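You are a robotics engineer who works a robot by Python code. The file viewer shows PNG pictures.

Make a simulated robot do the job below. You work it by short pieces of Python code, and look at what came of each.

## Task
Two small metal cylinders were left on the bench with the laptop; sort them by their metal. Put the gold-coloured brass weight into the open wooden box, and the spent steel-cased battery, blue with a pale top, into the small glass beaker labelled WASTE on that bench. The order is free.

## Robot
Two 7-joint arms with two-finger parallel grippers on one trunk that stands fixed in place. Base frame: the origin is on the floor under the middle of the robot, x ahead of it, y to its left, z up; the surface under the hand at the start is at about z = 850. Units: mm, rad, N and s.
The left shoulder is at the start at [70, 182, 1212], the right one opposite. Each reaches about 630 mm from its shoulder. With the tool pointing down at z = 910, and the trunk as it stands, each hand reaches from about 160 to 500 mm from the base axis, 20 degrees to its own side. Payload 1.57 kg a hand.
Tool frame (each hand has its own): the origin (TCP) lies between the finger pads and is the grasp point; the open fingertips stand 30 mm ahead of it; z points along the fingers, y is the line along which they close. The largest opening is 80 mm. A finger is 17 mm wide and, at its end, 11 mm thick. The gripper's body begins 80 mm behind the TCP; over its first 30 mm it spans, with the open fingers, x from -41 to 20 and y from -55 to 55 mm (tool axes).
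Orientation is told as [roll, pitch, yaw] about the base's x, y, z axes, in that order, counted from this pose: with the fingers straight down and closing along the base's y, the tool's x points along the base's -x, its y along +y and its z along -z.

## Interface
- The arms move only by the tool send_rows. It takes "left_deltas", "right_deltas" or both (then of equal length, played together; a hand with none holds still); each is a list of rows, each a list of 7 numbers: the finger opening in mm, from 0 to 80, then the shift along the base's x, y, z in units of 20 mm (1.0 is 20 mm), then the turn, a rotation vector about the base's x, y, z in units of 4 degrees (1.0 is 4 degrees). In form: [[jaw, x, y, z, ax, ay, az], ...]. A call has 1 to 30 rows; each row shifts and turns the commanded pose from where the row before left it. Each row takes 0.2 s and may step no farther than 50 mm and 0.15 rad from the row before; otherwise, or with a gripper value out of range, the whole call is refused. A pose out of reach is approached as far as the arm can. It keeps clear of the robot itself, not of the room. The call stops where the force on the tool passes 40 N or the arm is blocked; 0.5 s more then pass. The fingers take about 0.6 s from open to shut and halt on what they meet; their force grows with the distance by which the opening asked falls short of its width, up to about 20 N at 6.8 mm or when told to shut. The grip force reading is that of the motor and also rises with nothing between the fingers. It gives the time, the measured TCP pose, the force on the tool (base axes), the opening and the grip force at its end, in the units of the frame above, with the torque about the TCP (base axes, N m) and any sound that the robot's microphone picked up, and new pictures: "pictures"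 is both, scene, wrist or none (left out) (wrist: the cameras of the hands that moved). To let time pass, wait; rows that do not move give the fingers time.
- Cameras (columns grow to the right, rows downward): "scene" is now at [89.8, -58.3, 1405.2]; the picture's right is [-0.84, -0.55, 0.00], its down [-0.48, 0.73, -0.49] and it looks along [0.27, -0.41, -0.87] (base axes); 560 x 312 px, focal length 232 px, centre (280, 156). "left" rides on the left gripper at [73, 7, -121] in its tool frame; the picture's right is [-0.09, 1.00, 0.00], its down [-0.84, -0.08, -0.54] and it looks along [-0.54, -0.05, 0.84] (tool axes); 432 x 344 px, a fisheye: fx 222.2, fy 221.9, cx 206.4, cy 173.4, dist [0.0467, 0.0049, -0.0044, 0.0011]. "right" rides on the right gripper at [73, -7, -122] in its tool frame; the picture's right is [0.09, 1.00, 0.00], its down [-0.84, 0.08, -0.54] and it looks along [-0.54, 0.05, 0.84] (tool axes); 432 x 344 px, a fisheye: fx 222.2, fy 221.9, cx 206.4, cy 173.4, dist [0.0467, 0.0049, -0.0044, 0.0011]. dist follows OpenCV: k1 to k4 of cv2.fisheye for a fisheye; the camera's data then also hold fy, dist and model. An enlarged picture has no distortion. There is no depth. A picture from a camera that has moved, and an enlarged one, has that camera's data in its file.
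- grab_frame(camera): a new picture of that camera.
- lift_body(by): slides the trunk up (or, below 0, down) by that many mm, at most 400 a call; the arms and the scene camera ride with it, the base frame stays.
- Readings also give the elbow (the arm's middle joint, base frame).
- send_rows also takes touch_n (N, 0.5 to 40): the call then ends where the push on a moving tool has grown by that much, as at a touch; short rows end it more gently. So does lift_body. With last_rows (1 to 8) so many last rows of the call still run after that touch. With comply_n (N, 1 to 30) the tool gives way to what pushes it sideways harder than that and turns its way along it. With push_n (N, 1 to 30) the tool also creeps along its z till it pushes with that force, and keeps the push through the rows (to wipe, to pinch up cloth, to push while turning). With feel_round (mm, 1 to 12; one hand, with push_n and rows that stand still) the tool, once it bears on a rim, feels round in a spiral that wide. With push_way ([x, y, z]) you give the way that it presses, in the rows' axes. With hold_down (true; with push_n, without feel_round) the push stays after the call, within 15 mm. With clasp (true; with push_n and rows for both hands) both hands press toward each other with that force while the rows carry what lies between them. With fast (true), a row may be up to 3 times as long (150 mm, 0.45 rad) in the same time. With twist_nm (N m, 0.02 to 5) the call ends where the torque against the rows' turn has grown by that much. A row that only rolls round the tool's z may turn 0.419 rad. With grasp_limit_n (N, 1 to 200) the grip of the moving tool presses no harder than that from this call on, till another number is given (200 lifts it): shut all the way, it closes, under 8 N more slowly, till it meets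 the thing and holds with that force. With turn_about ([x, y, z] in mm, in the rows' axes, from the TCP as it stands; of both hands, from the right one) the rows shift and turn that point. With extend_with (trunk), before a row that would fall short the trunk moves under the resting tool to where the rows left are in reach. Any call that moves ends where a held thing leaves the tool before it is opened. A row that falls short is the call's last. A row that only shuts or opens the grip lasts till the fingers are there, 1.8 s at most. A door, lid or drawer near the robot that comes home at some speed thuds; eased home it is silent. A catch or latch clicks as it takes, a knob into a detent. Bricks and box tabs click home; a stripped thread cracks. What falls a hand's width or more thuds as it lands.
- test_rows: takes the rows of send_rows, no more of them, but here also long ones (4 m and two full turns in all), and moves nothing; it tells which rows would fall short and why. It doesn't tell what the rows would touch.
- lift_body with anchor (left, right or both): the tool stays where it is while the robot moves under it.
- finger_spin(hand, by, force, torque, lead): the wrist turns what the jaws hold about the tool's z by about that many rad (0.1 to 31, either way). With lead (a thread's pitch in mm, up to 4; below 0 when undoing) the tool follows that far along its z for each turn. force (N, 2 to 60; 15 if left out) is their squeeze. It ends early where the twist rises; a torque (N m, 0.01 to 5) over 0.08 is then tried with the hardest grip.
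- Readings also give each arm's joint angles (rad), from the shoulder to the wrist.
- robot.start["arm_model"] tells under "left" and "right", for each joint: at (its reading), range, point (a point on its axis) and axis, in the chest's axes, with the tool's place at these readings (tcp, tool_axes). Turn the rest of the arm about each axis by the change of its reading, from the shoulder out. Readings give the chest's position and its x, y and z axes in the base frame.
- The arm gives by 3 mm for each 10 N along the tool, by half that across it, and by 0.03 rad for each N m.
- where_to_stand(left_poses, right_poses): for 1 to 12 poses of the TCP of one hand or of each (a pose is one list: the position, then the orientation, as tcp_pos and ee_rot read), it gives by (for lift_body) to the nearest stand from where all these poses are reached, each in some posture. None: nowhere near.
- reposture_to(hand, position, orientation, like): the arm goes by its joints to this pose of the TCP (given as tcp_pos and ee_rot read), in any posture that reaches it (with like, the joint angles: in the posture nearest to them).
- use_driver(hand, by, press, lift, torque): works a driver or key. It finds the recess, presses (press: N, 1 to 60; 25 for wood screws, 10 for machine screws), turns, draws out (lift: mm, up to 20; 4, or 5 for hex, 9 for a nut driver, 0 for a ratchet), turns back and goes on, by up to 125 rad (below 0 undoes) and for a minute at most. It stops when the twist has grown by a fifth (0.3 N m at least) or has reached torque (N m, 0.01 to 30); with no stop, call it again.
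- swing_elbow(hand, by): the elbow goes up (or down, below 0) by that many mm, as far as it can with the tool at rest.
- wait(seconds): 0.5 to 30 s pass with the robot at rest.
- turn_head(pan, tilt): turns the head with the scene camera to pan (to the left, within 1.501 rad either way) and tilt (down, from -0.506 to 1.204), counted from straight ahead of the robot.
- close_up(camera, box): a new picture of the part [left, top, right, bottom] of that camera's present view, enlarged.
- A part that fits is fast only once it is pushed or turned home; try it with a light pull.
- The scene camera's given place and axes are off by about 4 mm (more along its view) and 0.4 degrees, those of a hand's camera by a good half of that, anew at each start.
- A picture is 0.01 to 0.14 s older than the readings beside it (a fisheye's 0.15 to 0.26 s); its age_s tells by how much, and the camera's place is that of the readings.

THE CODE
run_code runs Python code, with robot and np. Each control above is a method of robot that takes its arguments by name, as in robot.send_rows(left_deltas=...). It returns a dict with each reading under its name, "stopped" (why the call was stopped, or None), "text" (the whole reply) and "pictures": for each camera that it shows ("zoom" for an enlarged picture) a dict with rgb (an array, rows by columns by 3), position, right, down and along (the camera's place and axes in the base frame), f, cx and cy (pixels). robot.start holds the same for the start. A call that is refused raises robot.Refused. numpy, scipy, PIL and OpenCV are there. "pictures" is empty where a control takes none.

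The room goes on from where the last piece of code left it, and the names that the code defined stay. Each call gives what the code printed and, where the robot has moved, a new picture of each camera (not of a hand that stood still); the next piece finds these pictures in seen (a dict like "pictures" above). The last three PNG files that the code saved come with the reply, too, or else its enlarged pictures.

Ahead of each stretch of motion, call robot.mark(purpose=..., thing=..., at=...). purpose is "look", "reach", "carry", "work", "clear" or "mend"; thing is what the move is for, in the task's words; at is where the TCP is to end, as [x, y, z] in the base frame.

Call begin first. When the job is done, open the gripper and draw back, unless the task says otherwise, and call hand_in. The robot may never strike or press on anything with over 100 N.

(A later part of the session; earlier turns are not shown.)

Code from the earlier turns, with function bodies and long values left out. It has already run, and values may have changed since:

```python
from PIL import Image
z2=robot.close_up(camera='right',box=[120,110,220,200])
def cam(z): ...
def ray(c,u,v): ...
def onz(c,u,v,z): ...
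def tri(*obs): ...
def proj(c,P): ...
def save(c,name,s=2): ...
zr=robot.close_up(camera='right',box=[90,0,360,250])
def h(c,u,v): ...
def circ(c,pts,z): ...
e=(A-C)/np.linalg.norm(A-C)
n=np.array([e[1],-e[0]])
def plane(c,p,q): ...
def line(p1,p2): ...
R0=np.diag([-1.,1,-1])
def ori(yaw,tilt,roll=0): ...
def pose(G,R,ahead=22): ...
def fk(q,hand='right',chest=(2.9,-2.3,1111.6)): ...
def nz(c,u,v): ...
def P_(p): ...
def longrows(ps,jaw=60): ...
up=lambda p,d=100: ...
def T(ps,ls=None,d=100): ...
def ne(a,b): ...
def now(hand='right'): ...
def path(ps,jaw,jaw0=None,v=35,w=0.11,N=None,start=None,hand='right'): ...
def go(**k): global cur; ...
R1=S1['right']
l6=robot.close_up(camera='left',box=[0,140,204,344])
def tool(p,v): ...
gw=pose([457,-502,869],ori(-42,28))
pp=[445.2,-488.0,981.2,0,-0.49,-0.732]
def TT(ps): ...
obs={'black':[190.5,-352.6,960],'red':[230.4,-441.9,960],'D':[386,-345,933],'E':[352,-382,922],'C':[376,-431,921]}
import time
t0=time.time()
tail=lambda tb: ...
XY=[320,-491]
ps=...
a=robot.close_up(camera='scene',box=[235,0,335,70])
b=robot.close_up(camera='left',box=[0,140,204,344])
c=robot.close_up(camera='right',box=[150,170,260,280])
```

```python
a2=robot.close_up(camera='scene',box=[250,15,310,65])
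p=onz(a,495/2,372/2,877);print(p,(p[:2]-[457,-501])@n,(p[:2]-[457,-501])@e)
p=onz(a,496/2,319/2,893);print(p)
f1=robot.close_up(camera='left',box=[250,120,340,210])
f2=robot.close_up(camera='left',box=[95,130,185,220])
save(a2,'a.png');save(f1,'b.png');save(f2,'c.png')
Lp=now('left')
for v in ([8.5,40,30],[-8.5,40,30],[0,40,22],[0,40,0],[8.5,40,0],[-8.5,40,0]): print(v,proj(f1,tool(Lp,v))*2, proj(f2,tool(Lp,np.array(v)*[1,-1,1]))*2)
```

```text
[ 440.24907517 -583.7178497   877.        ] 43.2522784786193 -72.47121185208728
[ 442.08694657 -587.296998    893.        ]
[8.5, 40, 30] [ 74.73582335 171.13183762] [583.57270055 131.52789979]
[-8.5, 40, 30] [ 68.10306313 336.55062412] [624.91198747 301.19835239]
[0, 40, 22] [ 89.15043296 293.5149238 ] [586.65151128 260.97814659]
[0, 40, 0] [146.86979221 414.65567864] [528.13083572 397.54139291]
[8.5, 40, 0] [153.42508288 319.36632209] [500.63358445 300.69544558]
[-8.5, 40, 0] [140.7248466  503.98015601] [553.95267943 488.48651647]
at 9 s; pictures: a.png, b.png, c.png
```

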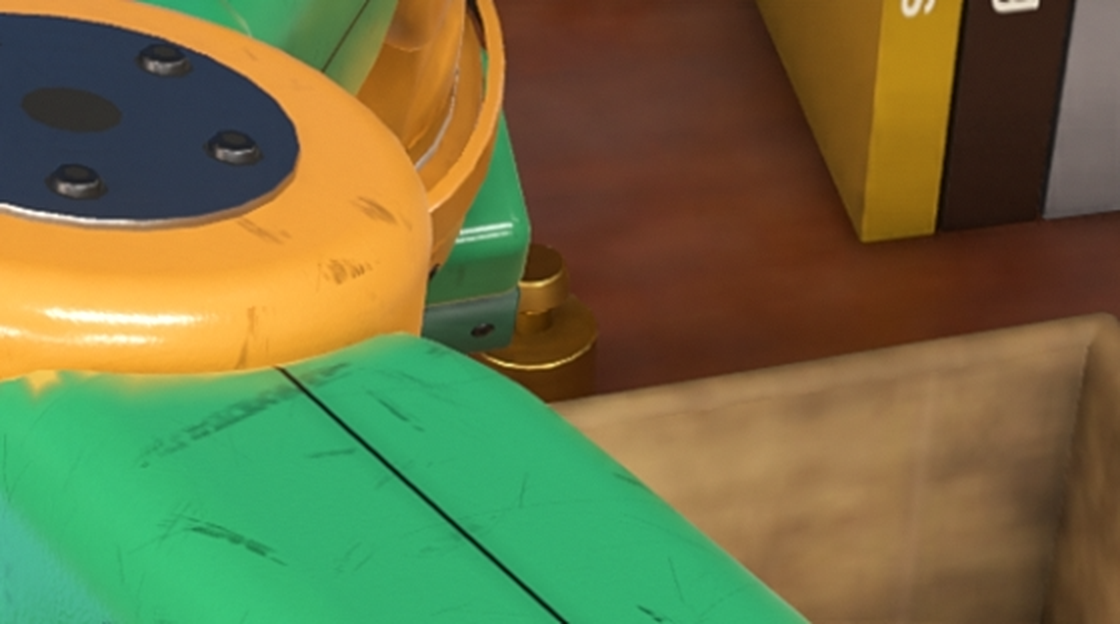

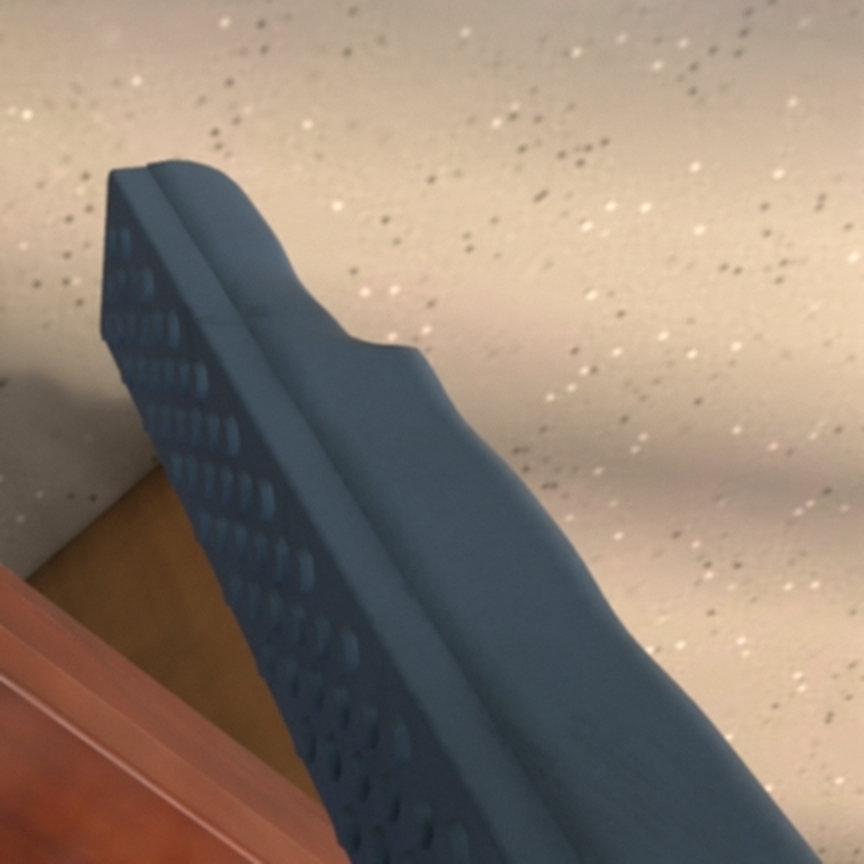

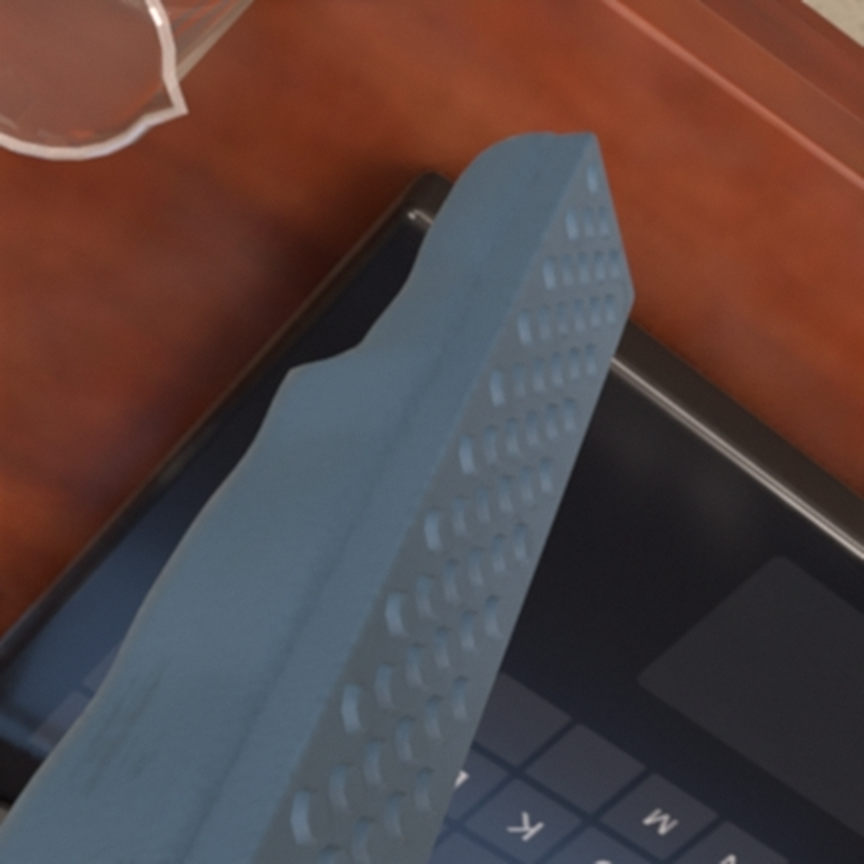

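```python
import os
print(sorted(f for f in os.listdir('.') if f.endswith('.png')))
for z in (873,877): print(circ(a2,[(480,358),(530,368),(575,357),(597,332),(588,308),(568,294)],z))
print(onz(a2,536/2,262/2,893))
for tl in (34,36,38,40,42):
    ps=[pose([457,-502,950],ori(-42,28)),pose([432,-575,945],ori(-46,tl)),pose([440,-584,866],ori(-46,tl))]
    print(tl,TT(ps)[:200])
```

```text
['a.png', 'b.png', 'c.png']
(array([ 445.6, -590.4]), np.float64(32.3), array([ 0.3, -0.5, -0.1,  0.5, -0. , -0.2]))
(array([ 442.3, -585.4]), np.float64(32.0), array([ 0.3, -0.5, -0.1,  0.5, -0. , -0.2]))
[ 440.91680576 -586.85620973  893.        ]
34 every row is in reach
36 every row is in reach
38 every row is in reach
40 every row is in reach
42 every row is in reach
at 9 s; pictures: scene
```

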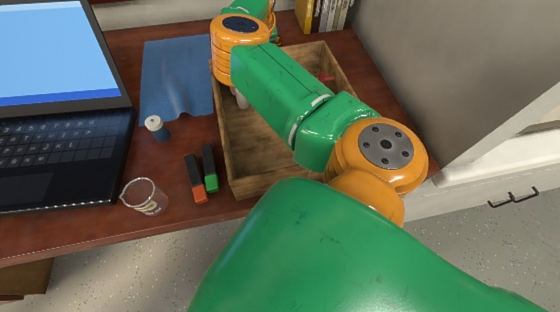

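```python
pre2=pose([436,-580,922],ori(-46,38))
robot.mark(purpose='mend',thing='brass weight',at=[float(x) for x in pre2[:3]])
rr=path([pose([455,-512,912],ori(-42.5,29.5)),pose([446,-548,928],ori(-44,34)),pre2],56,v=18,w=0.05)
t=robot.test_rows(right_deltas=rr)['text'];print(t)
if 'every row' in t: go(right_deltas=rr)
u,v=proj(robot.grab_frame(camera='right')['pictures']['right'],[441,-585,875]);print(u,v)
w4=robot.close_up(camera='right',box=[int(u-40),int(v-40),int(u+40),int(v+40)]);save(w4,'a.png')
```

```text
every row is in reach
time: 11.6
left_tcp_pos: [328.8, 161.5, 1153.5]
left_ee_rot: [0.0, 0.0, 0.003]
left_contact_force: [-0.9, -0.5, 0.7]
left_moment: [-0.04, 0.01, 0.04]
left_width: 80.0
left_grasp_force: 0.1
left_joint angles: [2.552, 0.552, -1.916, 1.321, -0.817, 1.969, -2.361]
left_elbow: [185.1, 279.1, 1270.1]
right_tcp_pos: [425.8, -571.1, 940.0]
right_ee_rot: [-0.006, -0.663, -0.801]
right_contact_force: [0.4, -0.7, -0.1]
right_moment: [-0.05, -0.02, -0.01]
right_width: 55.5
right_grasp_force: 0.0
right_joint angles: [1.67, 0.396, 1.756, 0.944, 1.766, 0.885, 2.459]
right_elbow: [260.9, -288.5, 1126.9]
right joints allow a turn about the tool's z of: [0.524, -5.934]
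trunk travel left (down, up): [-750.0, 190.0]
chest position: [3.5, -1.0, 1111.8]
chest axes: [[1.0, 0.0, -0.0026], [0.0, 1.0, 0.0013], [0.0026, -0.0013, 1.0]]
head pan, tilt: [-0.993, 1.051]
211.05571239077793 103.76580257904547
at 12 s; pictures: scene, right, a.png
```

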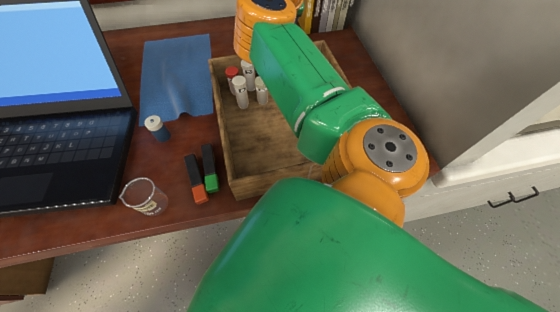

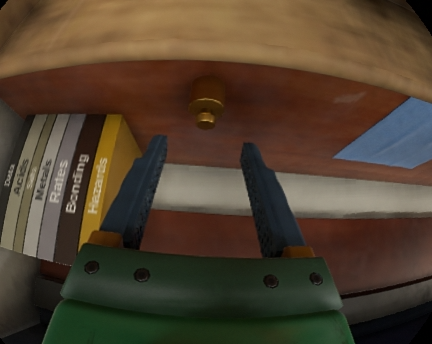

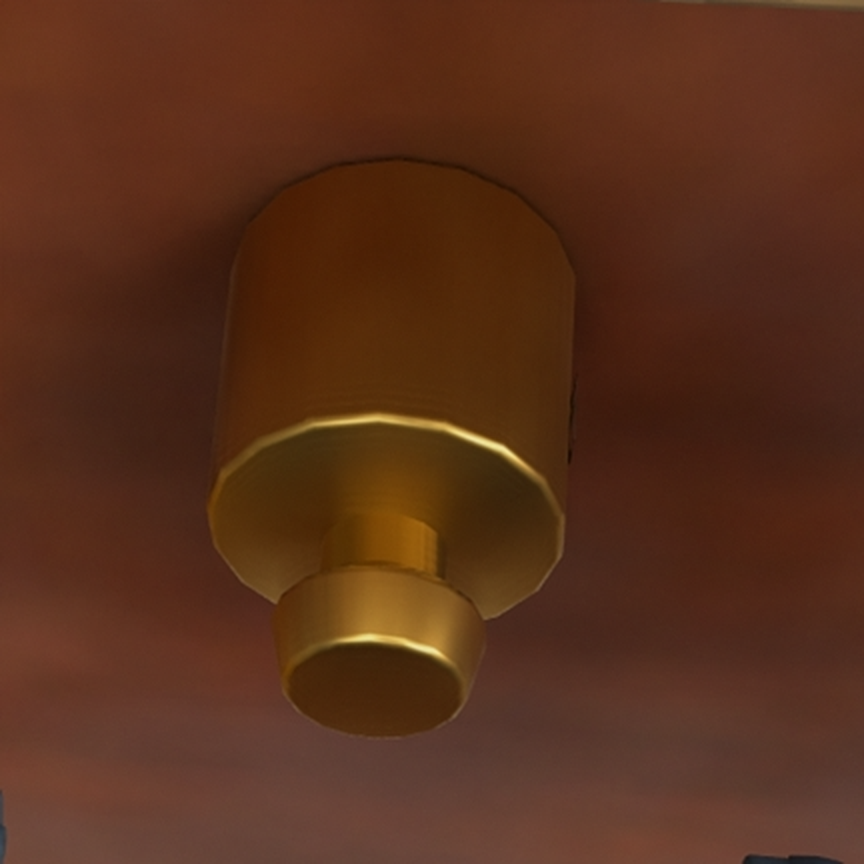

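```python
for z in (874,877,880): print(z,circ(w4,[(208,515),(219,473),(257,440),(377,414),(500,446),(545,487),(565,530),(540,590),(243,582)],z))
for z in (845,848,851): print(z,circ(w4,[(248,224),(283,190),(335,165),(397,157),(460,168),(515,192),(556,230)],z))
print(tri(h(w4,376,690),h(a2,536,262)),tri(h(w4,386,532),h(a2,533,329)))
R2=seen['right']
print('cloth corner',tri((R2,333,157),(R1,269,166)), 'book',tri((R2,121,115),(R1,83.5,123),h(zr,33,510)))
gw2=pose([440,-586,868],ori(-46,38),21)
print(tool(gw2,[73,-7,-122]),(tool(gw2,[73,-7,-122])[:2]-[457,-501])@np.c_[n,e])
print(TT([gw2]))
for xy,yaw in (([335,-295],0),([335,-295],10),([330,-305],20),([320,-491],-70),([320,-491],-80),([320,-491],-10),([300,-505],10),([305,-500],30),([330,-305],45)):
    pl=pose(xy+[878],ori(yaw,38),21);M=P_(pl)[1].as_matrix()@R0
    ps=[gw2,pose([430,-575,985],ori(-46,38)),pose(xy+[985],ori(yaw,38)),pl]
    cp=tool(pl,[73,-7,-122])
    print(xy,yaw,{k:((np.array(o)-pl[:3])@M).round().tolist() for k,o in obs.items()},((cp[:2]-[457,-501])@np.c_[n,e]).round(),cp[2].round(),'\n   ',TT(ps)[:160])
```

```text
874 (array([ 446.5, -595. ]), np.float64(32.6), array([-0.2,  0.1,  0.1,  0.1, -0. , -0.3,  0. ,  0.2, -0.1]))
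877 (array([ 443.5, -592.1]), np.float64(31.7), array([-0.1,  0.1,  0.1,  0.1, -0. , -0.3,  0. ,  0.2, -0.1]))
880 (array([ 440.5, -589.1]), np.float64(30.9), array([-0.1,  0.1,  0.1,  0.1, -0. , -0.3,  0. ,  0.2, -0.1]))
845 (array([ 447.9, -596.2]), np.float64(32.9), array([ 0. , -0.1,  0.1,  0.1, -0.1, -0. ,  0. ]))
848 (array([ 445.5, -593.9]), np.float64(32.2), array([ 0. , -0.1,  0.1,  0.1, -0.1, -0. ,  0. ]))
851 (array([ 443. , -591.5]), np.float64(31.5), array([ 0. , -0.1,  0.1,  0.1, -0.1, -0. ,  0. ]))
(array([ 444.3, -592.3,  890.7]), [1.6, 1.6]) (array([ 450.3, -598.8,  868. ]), [1.7, 1.7])
cloth corner (array([ 674.2, -530.9,  849.1]), [1.4, 1.4]) book (array([ 410.7, -697.7,  852.7]), [1.1, 1.6, 1.0])
[ 333.84710918 -486.15235944  935.74225007] [-101.10849259  -71.86208787]
every row is in reach
[335, -295] 0 {'black': [63.0, -58.0, -133.0], 'red': [32.0, -147.0, -108.0], 'D': [-74.0, -50.0, 9.0], 'E': [-40.0, -87.0, -3.0], 'C': [-59.0, -136.0, 12.0]} [-332.  -33.] 946.0 
    right hand would fall short: row 4 (row 4: joint 4 at its end (1 is at the shoulder); short by 103.0 mm and 0.0 rad; another posture of the arm reaches the last
[335, -295] 10 {'black': [70.0, -32.0, -137.0], 'red': [51.0, -127.0, -123.0], 'D': [-67.0, -58.0, 3.0], 'E': [-28.0, -89.0, -13.0], 'C': [-40.0, -141.0, -3.0]} [-312.  -49.] 946.0 
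    every row is in reach
[330, -305] 20 {'black': [66.0, 3.0, -134.0], 'red': [60.0, -95.0, -130.0], 'D': [-65.0, -57.0, 2.0], 'E': [-23.0, -80.0, -17.0], 'C': [-27.0, -134.0, -13.0]} [-287.  -73.] 946.0 
    every row is in reach
[320, -491] -70 {'black': [87.0, -74.0, -151.0], 'red': [10.0, -67.0, -91.0], 'D': [56.0, 112.0, -93.0], 'E': [45.0, 67.0, -70.0], 'C': [3.0, 73.0, -36.0]} [-240.  -23.] 946.0 
    every row is in reach
[320, -491] -80 {'black': [75.0, -103.0, -141.0], 'red': [-0.0, -80.0, -83.0], 'D': [70.0, 90.0, -104.0], 'E': [53.0, 50.0, -76.0], 'C': [12.0, 66.0, -43.0]} [-228.   -1.] 946.0 
    every row is in reach
[320, -491] -10 {'black': [69.0, 114.0, -137.0], 'red': [26.0, 33.0, -103.0], 'D': [-65.0, 155.0, 2.0], 'E': [-37.0, 113.0, -6.0], 'C': [-62.0, 69.0, 15.0]} [-227. -168.] 946.0 
    every row is in reach
[300, -505] 10 {'black': [14.0, 169.0, -94.0], 'red': [-5.0, 74.0, -79.0], 'D': [-122.0, 143.0, 47.0], 'E': [-84.0, 112.0, 31.0], 'C': [-96.0, 60.0, 41.0]} [-197. -228.] 946.0 
    every row is in reach
[305, -500] 30 {'black': [-30.0, 185.0, -59.0], 'red': [-22.0, 88.0, -66.0], 'D': [-150.0, 94.0, 69.0], 'E': [-106.0, 79.0, 48.0], 'C': [-102.0, 24.0, 46.0]} [-151. -242.] 946.0 
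    every row is in reach
[330, -305] 45 {'black': [54.0, 65.0, -125.0], 'red': [81.0, -26.0, -147.0], 'D': [-43.0, -68.0, -15.0], 'E': [4.0, -70.0, -38.0], 'C': [18.0, -122.0, -48.0]} [-226.  -86.] 946.0 
    every row is in reach
at 12 s; pictures: scene
```

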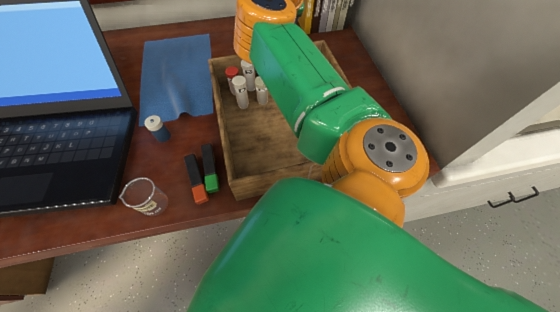

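```python
gw2=pose([443.5,-592,868],ori(-46,39),20)
robot.mark(purpose='reach',thing='brass weight',at=[float(x) for x in gw2[:3]])
rr=path([pose([443,-591.5,890],ori(-46,39),20),gw2],56,v=12)
t=robot.test_rows(right_deltas=rr)['text'];print(t)
if 'every row' in t: go(right_deltas=rr)
print(tool(now(),[0,0,20]))
a=robot.close_up(camera='scene',box=[235,0,335,70]);c=robot.close_up(camera='right',box=[130,110,280,260])
```

```text
every row is in reach
time: 13.4
left_tcp_pos: [328.8, 161.5, 1153.5]
left_ee_rot: [0.0, 0.0, 0.003]
left_contact_force: [0.1, -0.4, -0.6]
left_moment: [-0.03, 0.03, -0.03]
left_width: 80.0
left_grasp_force: 0.0
left_joint angles: [2.552, 0.552, -1.916, 1.321, -0.817, 1.969, -2.361]
left_elbow: [185.1, 279.1, 1270.1]
right_tcp_pos: [434.0, -583.4, 884.1]
right_ee_rot: [0.009, -0.683, -0.813]
right_contact_force: [0.7, 0.2, -0.5]
right_moment: [-0.01, -0.04, -0.02]
right_width: 55.5
right_grasp_force: 0.0
right_joint angles: [1.47, 0.531, 1.85, 0.663, 1.812, 0.752, 2.567]
right_elbow: [245.3, -311.3, 1088.1]
right joints allow a turn about the tool's z of: [0.349, -5.934]
trunk travel left (down, up): [-750.0, 190.0]
chest position: [2.6, -0.4, 1112.0]
chest axes: [[1.0, 0.0, -0.0026], [0.0, 1.0, 0.0014], [0.0026, -0.0014, 1.0]]
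head pan, tilt: [-0.993, 1.051]
[ 442.80608946 -592.4442652   868.58697143]
at 13 s; pictures: scene, right, 177_zoom.png, 178_zoom.png
```

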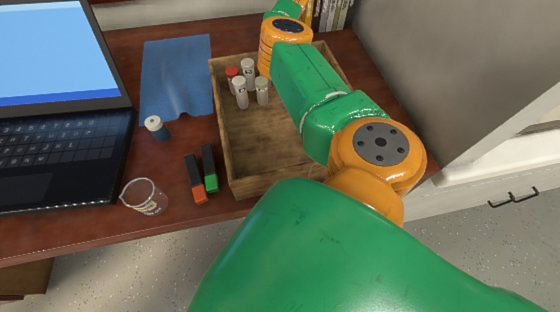

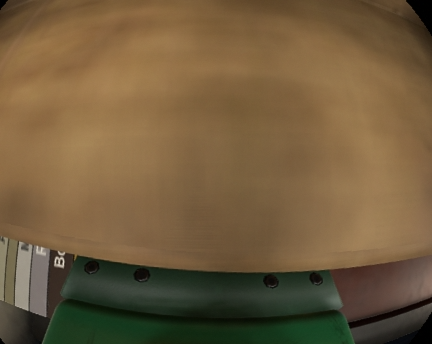

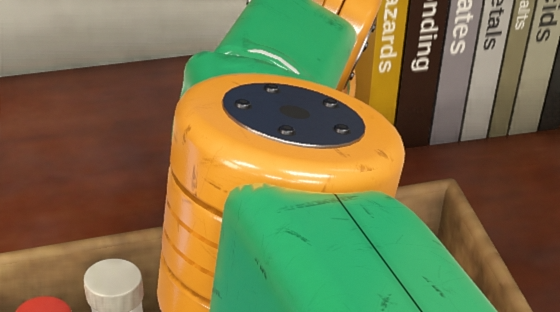

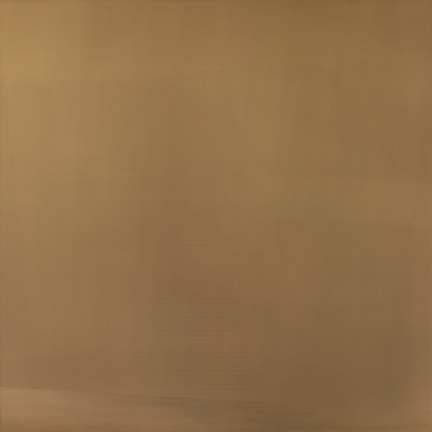

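```python
go(right_deltas=[[20,0,0,0,0,0,0]]);
```

```text
time: 13.9
left_tcp_pos: [328.7, 161.5, 1153.5]
left_ee_rot: [0.0, 0.0, 0.003]
left_contact_force: [0.0, -0.3, -0.3]
left_mean force: [-0.1, 0.13, -0.13]
left_moment: [0.0, -0.01, 0.0]
left_width: 80.0
left_grasp_force: 0.0
left_joint angles: [2.552, 0.552, -1.916, 1.321, -0.817, 1.969, -2.361]
left_elbow: [185.1, 279.1, 1270.1]
right_tcp_pos: [433.5, -583.8, 884.2]
right_ee_rot: [0.009, -0.679, -0.814]
right_contact_force: [0.5, -0.1, 0.3]
right_mean force: [0.05, -0.08, 0.06]
right_moment: [-0.03, -0.01, -0.01]
right_width: 30.8
right_grasp_force: 20.7
right_joint angles: [1.468, 0.536, 1.848, 0.656, 1.808, 0.754, 2.573]
right_elbow: [242.0, -312.2, 1087.9]
right joints allow a turn about the tool's z of: [0.349, -5.934]
trunk travel left (down, up): [-750.0, 190.0]
chest position: [2.6, -0.3, 1112.0]
chest axes: [[1.0, 0.0, -0.0026], [0.0, 1.0, 0.0013], [0.0026, -0.0013, 1.0]]
head pan, tilt: [-0.993, 1.051]
at 14 s; pictures: scene, right
```

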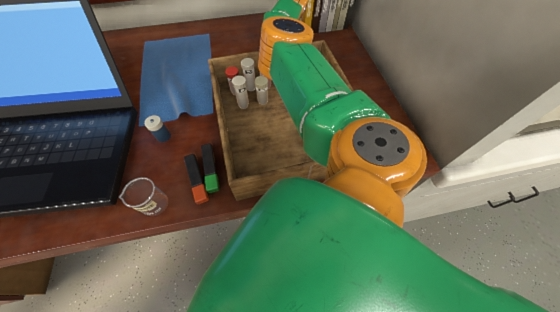

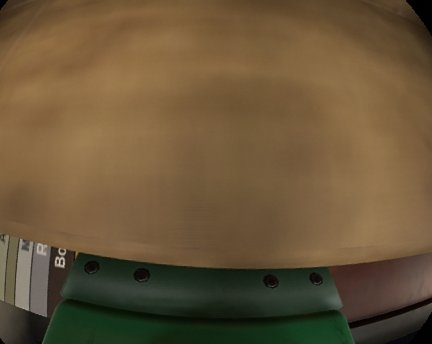

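```python
XY=[312,-491]
pl=pose(XY+[876],ori(-78,39),20)
ps=[pose([441,-589,920],ori(-47,39),20),pose([420,-570,968],ori(-51,39),20),pose([372,-535,982],ori(-62,39),20),pose([325,-500,974],ori(-75,39),20),pose(XY+[945],ori(-78,39),20)]
print(TT(ps+[pl]))
rr=path(ps,20,v=22,w=0.08)
t=robot.test_rows(right_deltas=rr)['text'];print(t,len(rr))
robot.mark(purpose='carry',thing='brass weight',at=[float(x) for x in pl[:3]])
if 'every row' in t: go(right_deltas=rr)
c=robot.close_up(camera='right',box=[130,60,280,210])
```

```text
every row is in reach
every row is in reach 14
time: 17.1
left_tcp_pos: [328.9, 161.4, 1153.5]
left_ee_rot: [0.0, 0.0, 0.003]
left_contact_force: [0.7, 1.2, 0.0]
left_moment: [0.01, -0.03, -0.01]
left_width: 80.0
left_grasp_force: 0.0
left_joint angles: [2.552, 0.55, -1.915, 1.321, -0.817, 1.969, -2.36]
left_elbow: [184.1, 277.7, 1273.5]
right_tcp_pos: [309.8, -476.4, 959.7]
right_ee_rot: [-0.003, -0.687, -1.356]
right_contact_force: [-0.7, -0.6, -2.6]
right_moment: [-0.01, 0.03, -0.02]
right_width: 30.8
right_grasp_force: 20.4
right_joint angles: [1.728, -0.276, 1.67, 1.997, 1.754, 0.824, 2.662]
right_elbow: [282.9, -144.2, 1142.2]
right joints allow a turn about the tool's z of: [0.349, -6.283]
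trunk travel left (down, up): [-750.0, 190.0]
chest position: [3.1, -0.1, 1111.6]
chest axes: [[1.0, 0.0, -0.0028], [0.0, 1.0, 0.0008], [0.0028, -0.0008, 1.0]]
head pan, tilt: [-0.993, 1.051]
at 17 s; pictures: scene, right, 185_zoom.png
```

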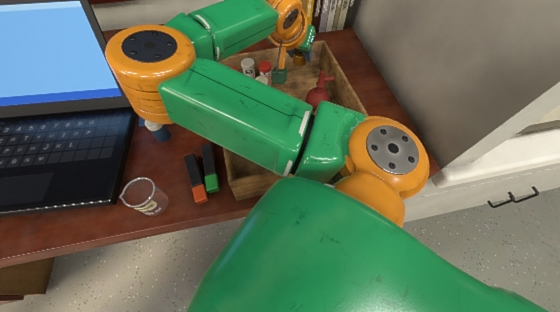

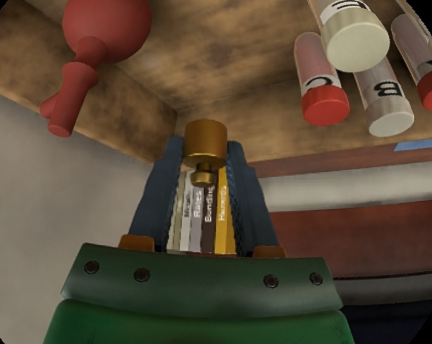

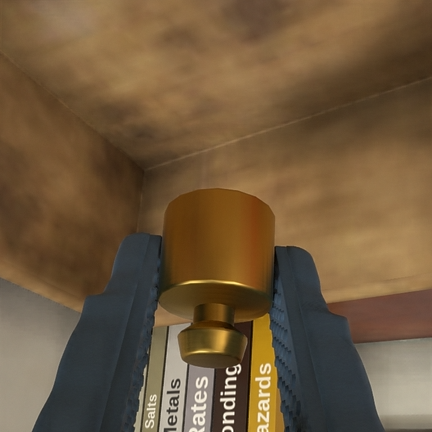

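```python
R3=seen['right']
p,r=tri((c,143,169),(R1,130/3,60/3));print(p,r,(p[:2]-[457,-501])@np.c_[n,e])
M=P_(pl)[1].as_matrix()@R0
for nm,o in (('red',tri((R3,59,130),h(zr,260,355))),('C',tri((R3,327,112),(z2,243,138))),('E',tri((R3,359,48),(z2,341,103)))):
    print(nm,o,((o[0]-pl[:3])@M).round())
print((np.array(XY)-[457,-501])@np.c_[n,e])
```

```text
[ 295.8 -579.7  856.9] [0.4, 0.4] [ -66.32769458 -166.67263402]
red (array([ 230.7, -440.7,  966.9]), [1.1, 1.1]) [ -6. -69. -92.]
C (array([ 374. , -430.8,  927.6]), [0.5, 0.5]) [  3.  73. -49.]
E (array([ 351.3, -383. ,  927. ]), [0.4, 0.4]) [ 44.  61. -81.]
[-114.01192905  -90.14588195]
at 17 s; pictures: none, as the robot has not moved
```

```python
XY=[315,-490]
pl=pose(XY+[871],ori(-78,39),20)
robot.mark(purpose='carry',thing='brass weight',at=[float(x) for x in pose(XY+[875],ori(-78,39),20)[:3]])
rr=path([pose(XY+[900],ori(-78,39),20),pl],20,v=5)
t=robot.test_rows(right_deltas=rr)['text'];print(t,len(rr))
if 'every row' in t: go(right_deltas=rr,touch_n=3.5)
print(tool(now(),[0,0,20]))
c=robot.close_up(camera='right',box=[130,60,280,210])
```

```text
every row is in reach 17
time: 20.9
left_tcp_pos: [328.1, 162.0, 1153.5]
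left_ee_rot: [0.0, 0.002, 0.003]
left_contact_force: [1.1, 1.2, -0.1]
left_moment: [-0.01, -0.03, -0.02]
left_width: 80.0
left_grasp_force: 0.0
left_joint angles: [2.552, 0.55, -1.915, 1.319, -0.817, 1.969, -2.36]
left_elbow: [184.1, 277.7, 1273.5]
right_tcp_pos: [312.7, -478.4, 893.6]
right_ee_rot: [0.003, -0.676, -1.362]
right_contact_force: [-0.3, -0.3, -2.0]
right_moment: [0.0, 0.01, 0.0]
right_width: 30.8
right_grasp_force: 20.3
right_joint angles: [1.552, -0.241, 1.799, 1.939, 2.004, 0.742, 2.62]
right_elbow: [286.7, -150.7, 1102.4]
right joints allow a turn about the tool's z of: [1.745, -6.283]
trunk travel left (down, up): [-750.0, 190.0]
chest position: [3.3, -0.3, 1111.5]
chest axes: [[1.0, 0.0, -0.0029], [0.0, 1.0, 0.001], [0.0029, -0.001, 1.0]]
head pan, tilt: [-0.993, 1.051]
stopped in row 17 (right hand): the force on the tool changed by as much as was asked; the commanded pose now lies on the row's line, as far along as the tool got
[ 315.35252615 -490.62928187  877.99843694]
at 21 s; pictures: scene, right, 189_zoom.png
```

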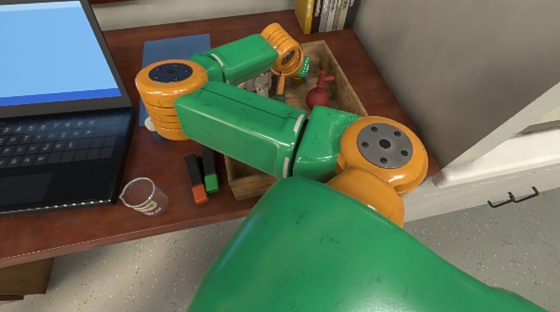

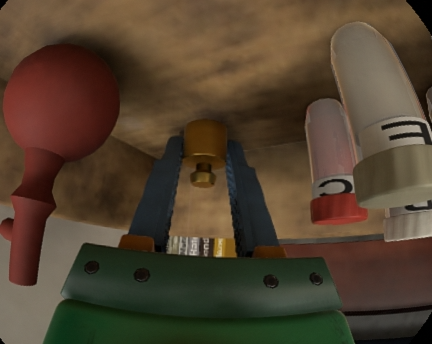

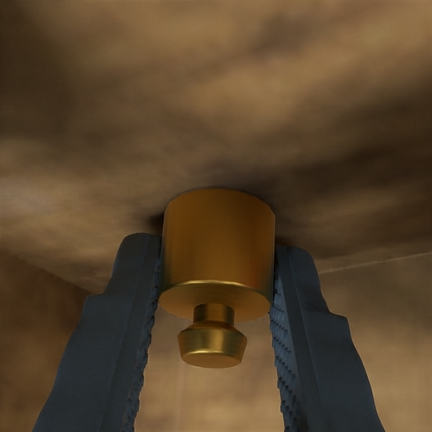

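```python
out=pose([290,-530,1030],ori(-68,30),20)
robot.mark(purpose='clear',thing='brass weight',at=[float(x) for x in out[:3]])
s=now();s[2]-=1
rr=[[20,0,0,-0.05,0,0,0],[46,0,0,0,0,0,0]]+path([pose([315,-490,950],ori(-78,39),20),out],46,v=22,start=s)
t=robot.test_rows(right_deltas=rr)['text'];print(t,len(rr))
if 'every row' in t: go(right_deltas=rr)
s5=robot.close_up(camera='scene',box=[110,100,230,220]);l7=robot.close_up(camera='left',box=[40,100,140,200])
save(s5,'a.png');save(l7,'b.png')
```

```text
every row is in reach 12
time: 23.9
left_tcp_pos: [327.6, 162.1, 1153.6]
left_ee_rot: [0.0, 0.0, 0.003]
left_contact_force: [-0.6, 0.2, -0.1]
left_moment: [-0.02, -0.01, 0.02]
left_width: 80.0
left_grasp_force: 0.0
left_joint angles: [2.55, 0.55, -1.915, 1.318, -0.817, 1.969, -2.361]
left_elbow: [184.1, 277.7, 1273.5]
right_tcp_pos: [285.3, -519.9, 1047.0]
right_ee_rot: [-0.007, -0.521, -1.185]
right_contact_force: [-1.5, 1.2, -0.1]
right_moment: [-0.01, -0.02, 0.01]
right_width: 45.9
right_grasp_force: 0.0
right_joint angles: [2.037, 0.072, 1.456, 1.642, 1.391, 1.168, 2.524]
right_elbow: [263.3, -221.4, 1211.7]
right joints allow a turn about the tool's z of: [0.349, -6.283]
trunk travel left (down, up): [-750.0, 190.0]
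chest position: [3.0, 0.1, 1113.0]
chest axes: [[1.0, 0.0, -0.0023], [0.0, 1.0, 0.0009], [0.0023, -0.0009, 1.0]]
head pan, tilt: [-0.993, 1.051]
at 24 s; pictures: scene, right, a.png, b.png
```

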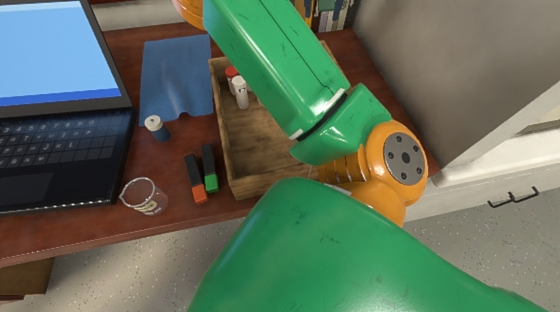

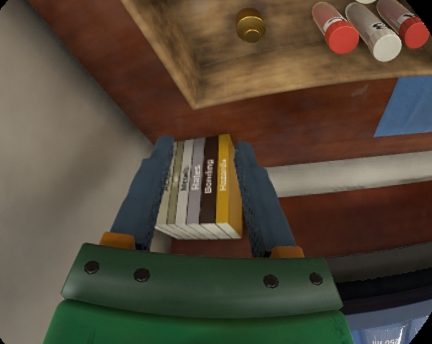

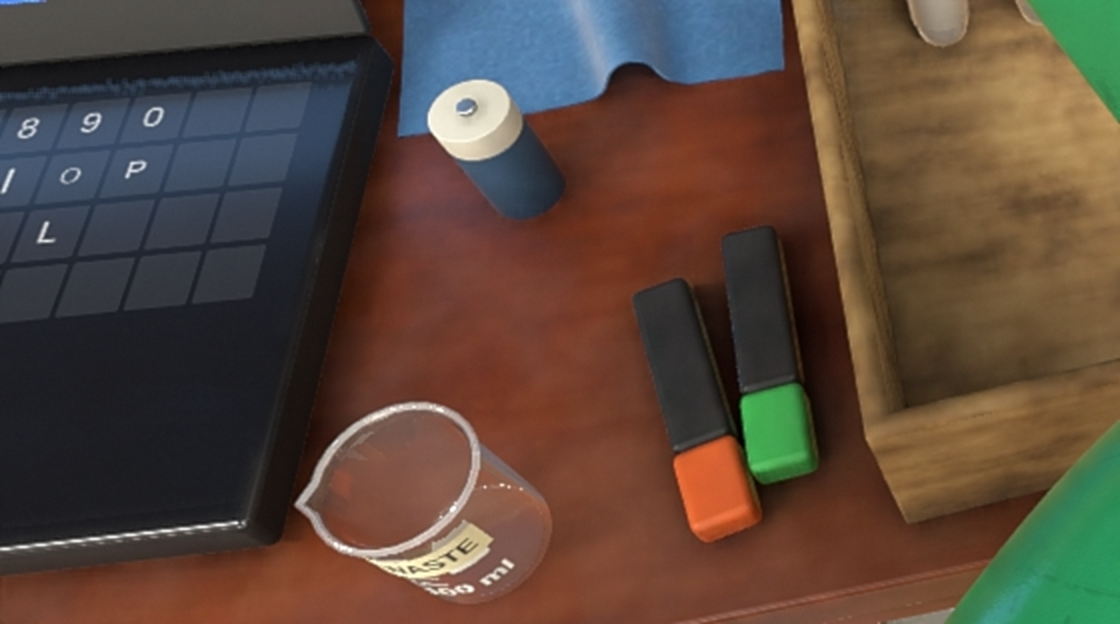

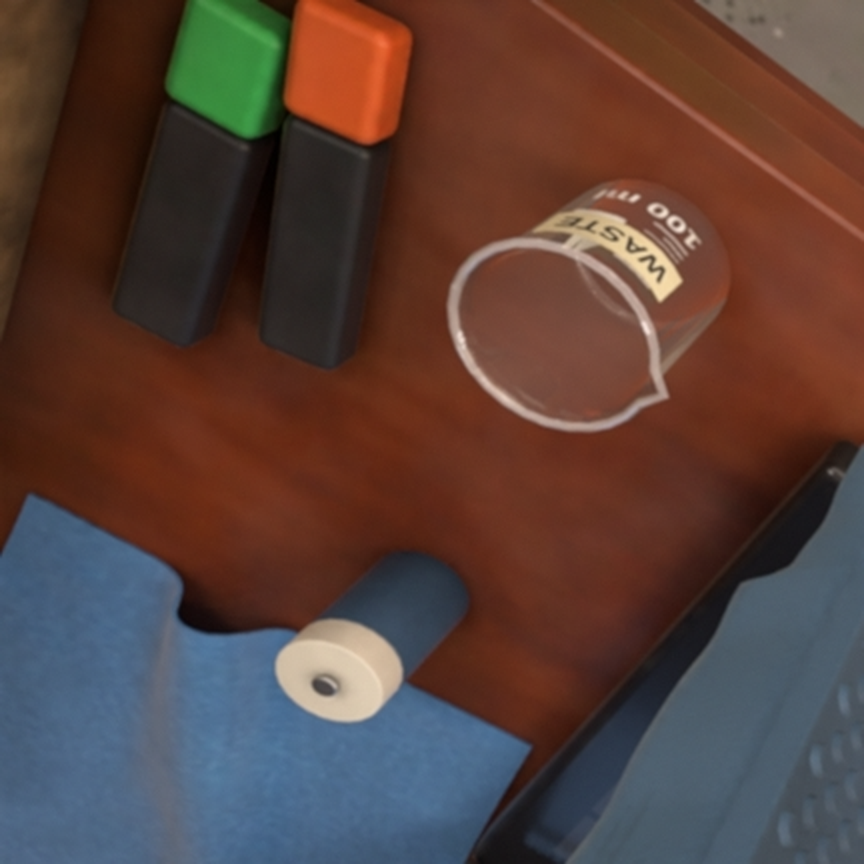

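```python
def TL(ps): return robot.test_rows(left_deltas=longrows([now('left')]+ps))['text']
preb=pose([472,-154,940],ori(-40,38))
gb=pose([489.5,-169,902],ori(-40,38))
print(TL([preb,gb,pose([470,-150,985],ori(-40,38)),pose([380,-43.5,990],ori(-40,38)),pose([380,-43.5,930],ori(-40,38))]))
ll=path([preb],58,v=34,hand='left')
t=robot.test_rows(left_deltas=ll)['text'];print(t,len(ll))
robot.mark(purpose='reach',thing='battery',at=[float(x) for x in gb[:3]])
if 'every row' in t: go(left_deltas=ll)
u,v=proj(robot.grab_frame(camera='left')['pictures']['left'],[489.5,-169,885]);print(u,v)
b4=robot.close_up(camera='left',box=[int(u-60),int(v-60),int(u+60),int(v+60)]);save(b4,'a.png')
s6=robot.close_up(camera='scene',box=[110,100,230,220]);save(s6,'b.png')
```

```text
every row is in reach
every row is in reach 14
time: 27.3
left_tcp_pos: [461.8, -145.8, 957.9]
left_ee_rot: [-0.005, -0.662, -0.696]
left_contact_force: [0.2, 0.2, 0.0]
left_moment: [0.0, -0.04, 0.03]
left_width: 58.1
left_grasp_force: 0.1
left_joint angles: [1.899, -0.208, -1.998, 1.141, -1.508, 0.735, -2.381]
left_elbow: [269.4, 115.9, 1171.4]
right_tcp_pos: [285.3, -520.0, 1047.1]
right_ee_rot: [-0.008, -0.525, -1.186]
right_contact_force: [-1.3, 0.5, 0.1]
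right_moment: [0.01, -0.01, -0.01]
right_width: 45.9
right_grasp_force: 0.0
right_joint angles: [2.039, 0.063, 1.452, 1.653, 1.391, 1.166, 2.522]
right_elbow: [263.4, -218.8, 1211.8]
left joints allow a turn about the tool's z of: [0.524, -5.236]
trunk travel left (down, up): [-750.0, 190.0]
chest position: [2.0, -2.0, 1111.0]
chest axes: [[1.0, 0.0, -0.0028], [0.0, 1.0, 0.0021], [0.0028, -0.0021, 1.0]]
head pan, tilt: [-0.993, 1.051]
205.91548807655082 107.62297793087833
at 27 s; pictures: scene, left, a.png, b.png
```

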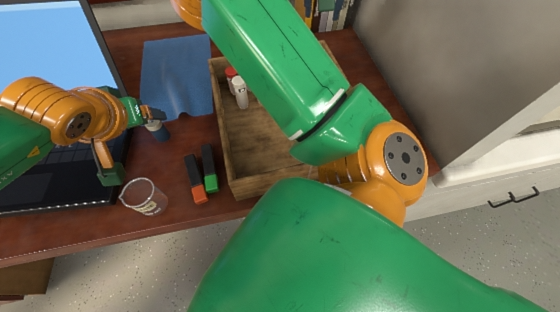

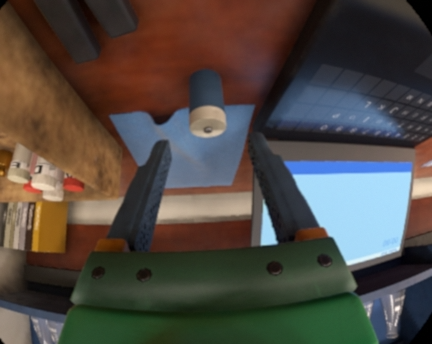

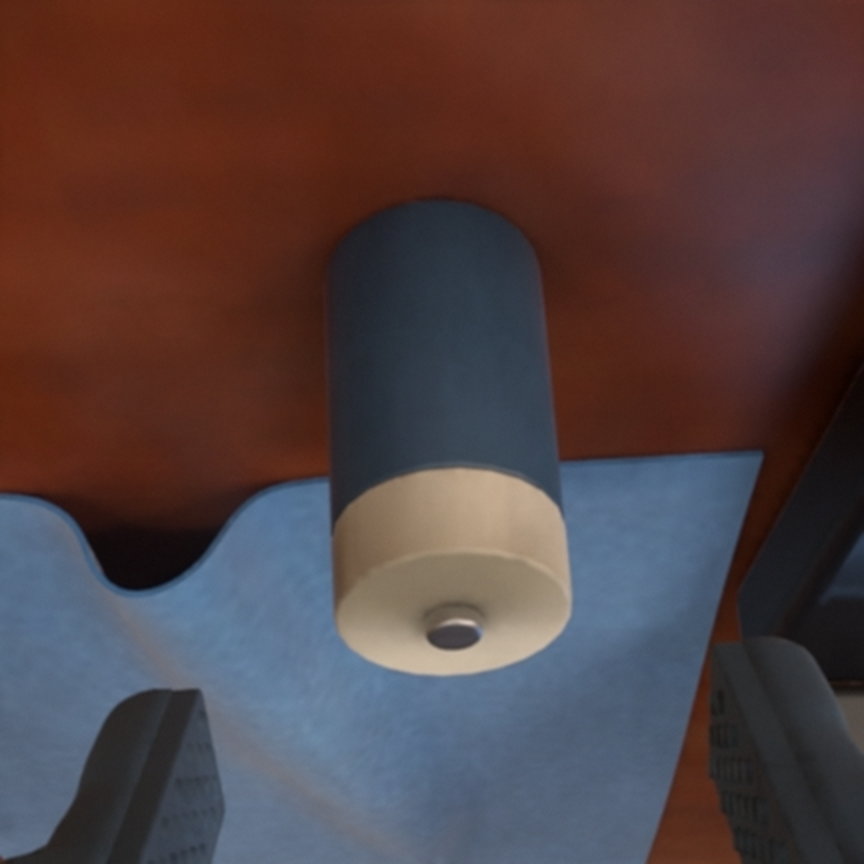

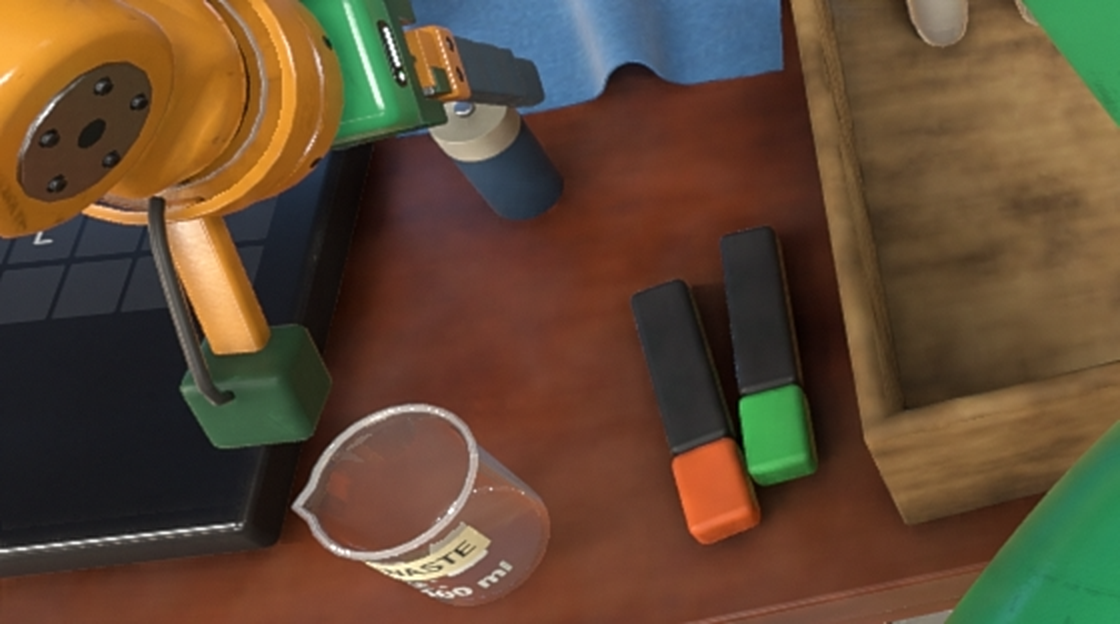

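```python
for z in (905,908,911): print(z,circ(b4,[(335,618),(365,575),(450,552),(540,568),(572,608),(535,655),(455,676),(372,662)],z))
for z in (847,850,853): print(z,circ(b4,[(340,238),(380,210),(435,198),(490,209),(528,238)],z))
print(tri(h(b4,455,635),h(s5,465,105),h(l7,325,686)))
print(tri(h(b4,764,451),h(s5,398,136),h(l7,532,745)))
for v in ([8.5,29,30],[-8.5,29,30],[8.5,-29,30],[-8.5,-29,30]): print(v,proj(b4,tool(now('left'),v))*2)
for v in ([8.5,-40,28],[-8.5,-40,28]): print(v,proj(s6,tool(now('left'),v))*2)
for z in (915,918,921):
    print('rim',z,circ(s5,[(418,406),(462,420),(478,460),(455,511),(410,543),(360,553),(325,535),(330,455),(370,420)],z)[:2],circ(l7,[(525,243),(475,260),(453,308),(475,370),(530,415),(585,427),(650,330),(620,285),(570,252)],z)[:2])
```

```text
905 (array([ 494. , -171.9]), np.float64(33.5), array([-0. ,  0.2, -0.1, -0.2,  0. ,  0.1,  0.1, -0.2]))
908 (array([ 490.2, -168.6]), np.float64(32.6), array([-0. ,  0.2, -0.1, -0.1,  0. ,  0.1,  0.1, -0.2]))
911 (array([ 486.4, -165.2]), np.float64(31.6), array([-0. ,  0.2, -0.1, -0.1,  0. ,  0.1,  0.1, -0.2]))
847 (array([ 493. , -171.3]), np.float64(33.9), array([ 0., -0.,  0., -0., -0.]))
850 (array([ 490.6, -169.2]), np.float64(33.3), array([ 0., -0.,  0., -0., -0.]))
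853 (array([ 488.2, -167. ]), np.float64(32.7), array([ 0., -0.,  0., -0., -0.]))
(array([ 489.7, -168.7,  910.7]), [0.5, 0.8, 1.0])
(array([ 561.5, -155.7,  851.7]), [0.5, 1.0, 0.8])
[8.5, 29, 30] [691.91611898 646.35477208]
[-8.5, 29, 30] [691.22263863 776.99914585]
[8.5, -29, 30] [194.99523819 688.64737084]
[-8.5, -29, 30] [220.57850306 814.88762733]
[8.5, -40, 28] [547.51863166 101.4590824 ]
[-8.5, -40, 28] [534.01302624  58.46484214]
rim 915 (array([381.4, -44.6]), np.float64(53.3)) (array([378.4, -46.4]), np.float64(53.4))
rim 918 (array([379.1, -44.7]), np.float64(52.9)) (array([377.3, -44.6]), np.float64(52.9))
rim 921 (array([376.9, -44.8]), np.float64(52.5)) (array([376.3, -42.8]), np.float64(52.5))
at 27 s; pictures: none, as the robot has not moved
```

```python
gb=pose([490,-169.3,904],ori(-40,38))
robot.mark(purpose='reach',thing='battery',at=[float(x) for x in gb[:3]])
ll=path([gb],58,v=12,hand='left')
t=robot.test_rows(left_deltas=ll)['text'];print(t,len(ll))
if 'every row' in t: go(left_deltas=ll)
print(tool(now('left'),[0,0,22]))
b5=robot.close_up(camera='left',box=[140,70,280,210]);save(b5,'a.png')
s7=robot.close_up(camera='scene',box=[120,100,190,155]);save(s7,'b.png')
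```

```text
every row is in reach 6
time: 29.5
left_tcp_pos: [480.7, -160.4, 920.5]
left_ee_rot: [0.006, -0.664, -0.704]
left_contact_force: [-0.7, 0.3, -0.5]
left_moment: [-0.02, -0.01, 0.0]
left_width: 58.1
left_grasp_force: 0.1
left_joint angles: [1.714, -0.339, -2.019, 0.84, -1.497, 0.712, -2.546]
left_elbow: [270.3, 87.9, 1129.9]
right_tcp_pos: [285.3, -520.2, 1047.0]
right_ee_rot: [-0.008, -0.525, -1.186]
right_contact_force: [-1.1, -0.5, 0.5]
right_moment: [-0.01, 0.01, -0.01]
right_width: 45.9
right_grasp_force: 0.1
right_joint angles: [2.039, 0.063, 1.452, 1.653, 1.391, 1.166, 2.522]
right_elbow: [263.4, -218.8, 1211.8]
left joints allow a turn about the tool's z of: [0.349, -5.585]
trunk travel left (down, up): [-750.0, 190.0]
chest position: [2.1, -2.2, 1111.0]
chest axes: [[1.0, 0.0, -0.0028], [0.0, 1.0, 0.0023], [0.0028, -0.0023, 1.0]]
head pan, tilt: [-0.993, 1.051]
[ 491.1199499  -169.07492509  903.17457595]
at 30 s; pictures: scene, left, a.png, b.png
```

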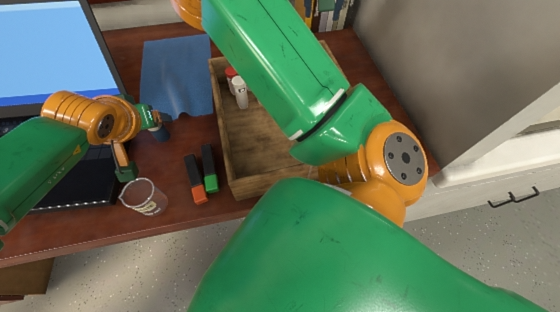

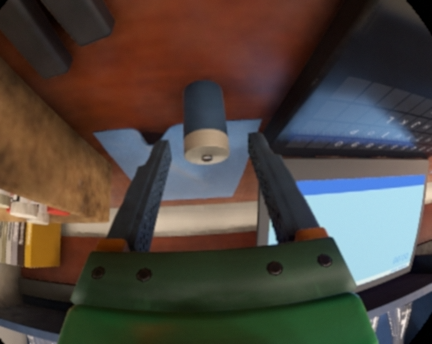

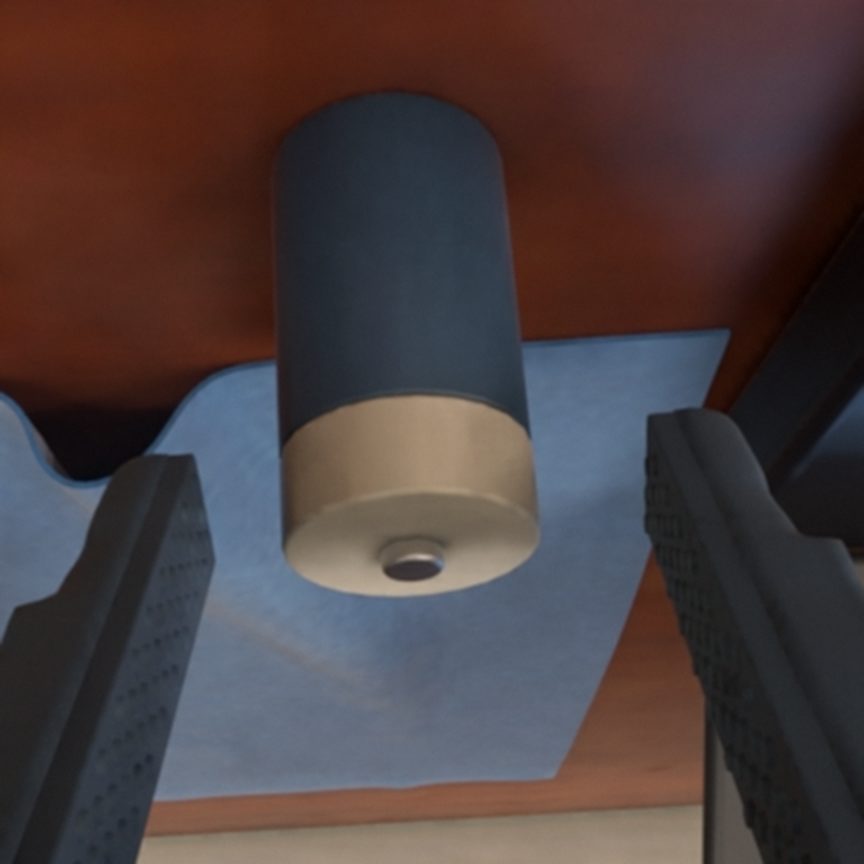

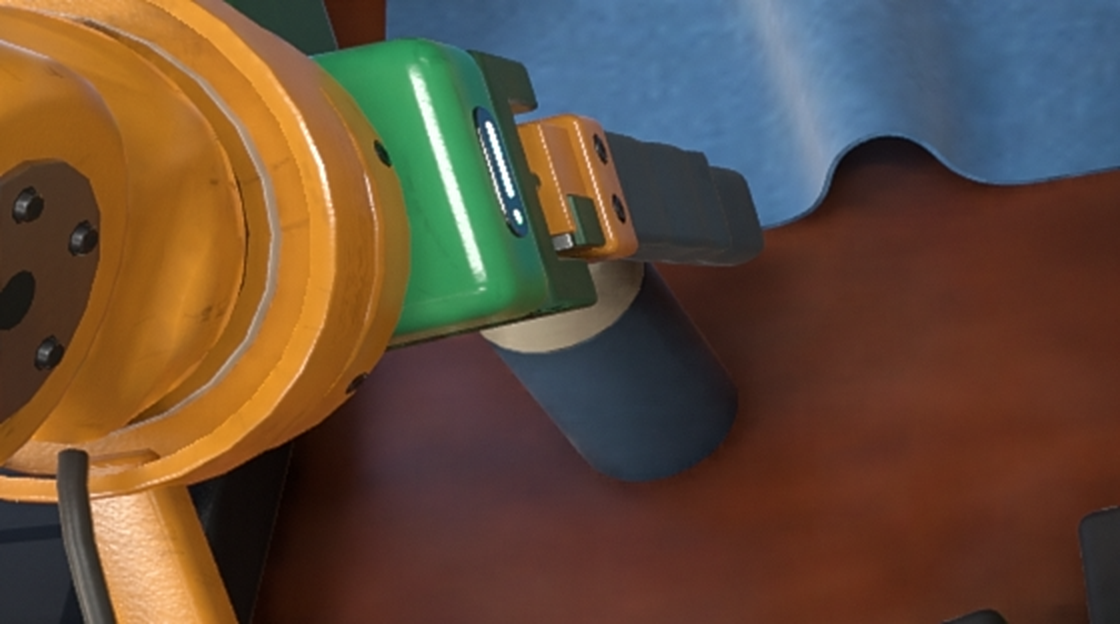

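```python
go(left_deltas=[[22,-0.04,-0.05,0,0,0,0]]+[[22,0,0,0,0,0,0]])
print(tool(now('left'),[0,0,22]))
b6=robot.close_up(camera='left',box=[140,70,280,210]);save(b6,'a.png')
```

```text
time: 30.2
left_tcp_pos: [480.3, -160.7, 920.8]
left_ee_rot: [0.007, -0.661, -0.703]
left_contact_force: [0.1, 0.3, 0.6]
left_moment: [0.03, -0.07, 0.01]
left_width: 32.1
left_grasp_force: 20.2
left_joint angles: [1.712, -0.346, -2.016, 0.827, -1.492, 0.719, -2.555]
left_elbow: [268.8, 88.6, 1130.6]
right_tcp_pos: [285.1, -520.0, 1047.2]
right_ee_rot: [-0.008, -0.525, -1.186]
right_contact_force: [-1.0, 0.3, 0.4]
right_moment: [-0.06, 0.0, 0.02]
right_width: 45.9
right_grasp_force: 0.1
right_joint angles: [2.039, 0.063, 1.452, 1.653, 1.391, 1.166, 2.522]
right_elbow: [263.4, -218.8, 1211.8]
left joints allow a turn about the tool's z of: [0.349, -5.585]
trunk travel left (down, up): [-750.0, 190.0]
chest position: [1.8, -2.0, 1111.0]
chest axes: [[1.0, 0.0, -0.0026], [0.0, 1.0, 0.0021], [0.0026, -0.0021, 1.0]]
head pan, tilt: [-0.993, 1.051]
[ 490.70307605 -169.31401794  903.43409364]
at 30 s; pictures: scene, left, a.png
```

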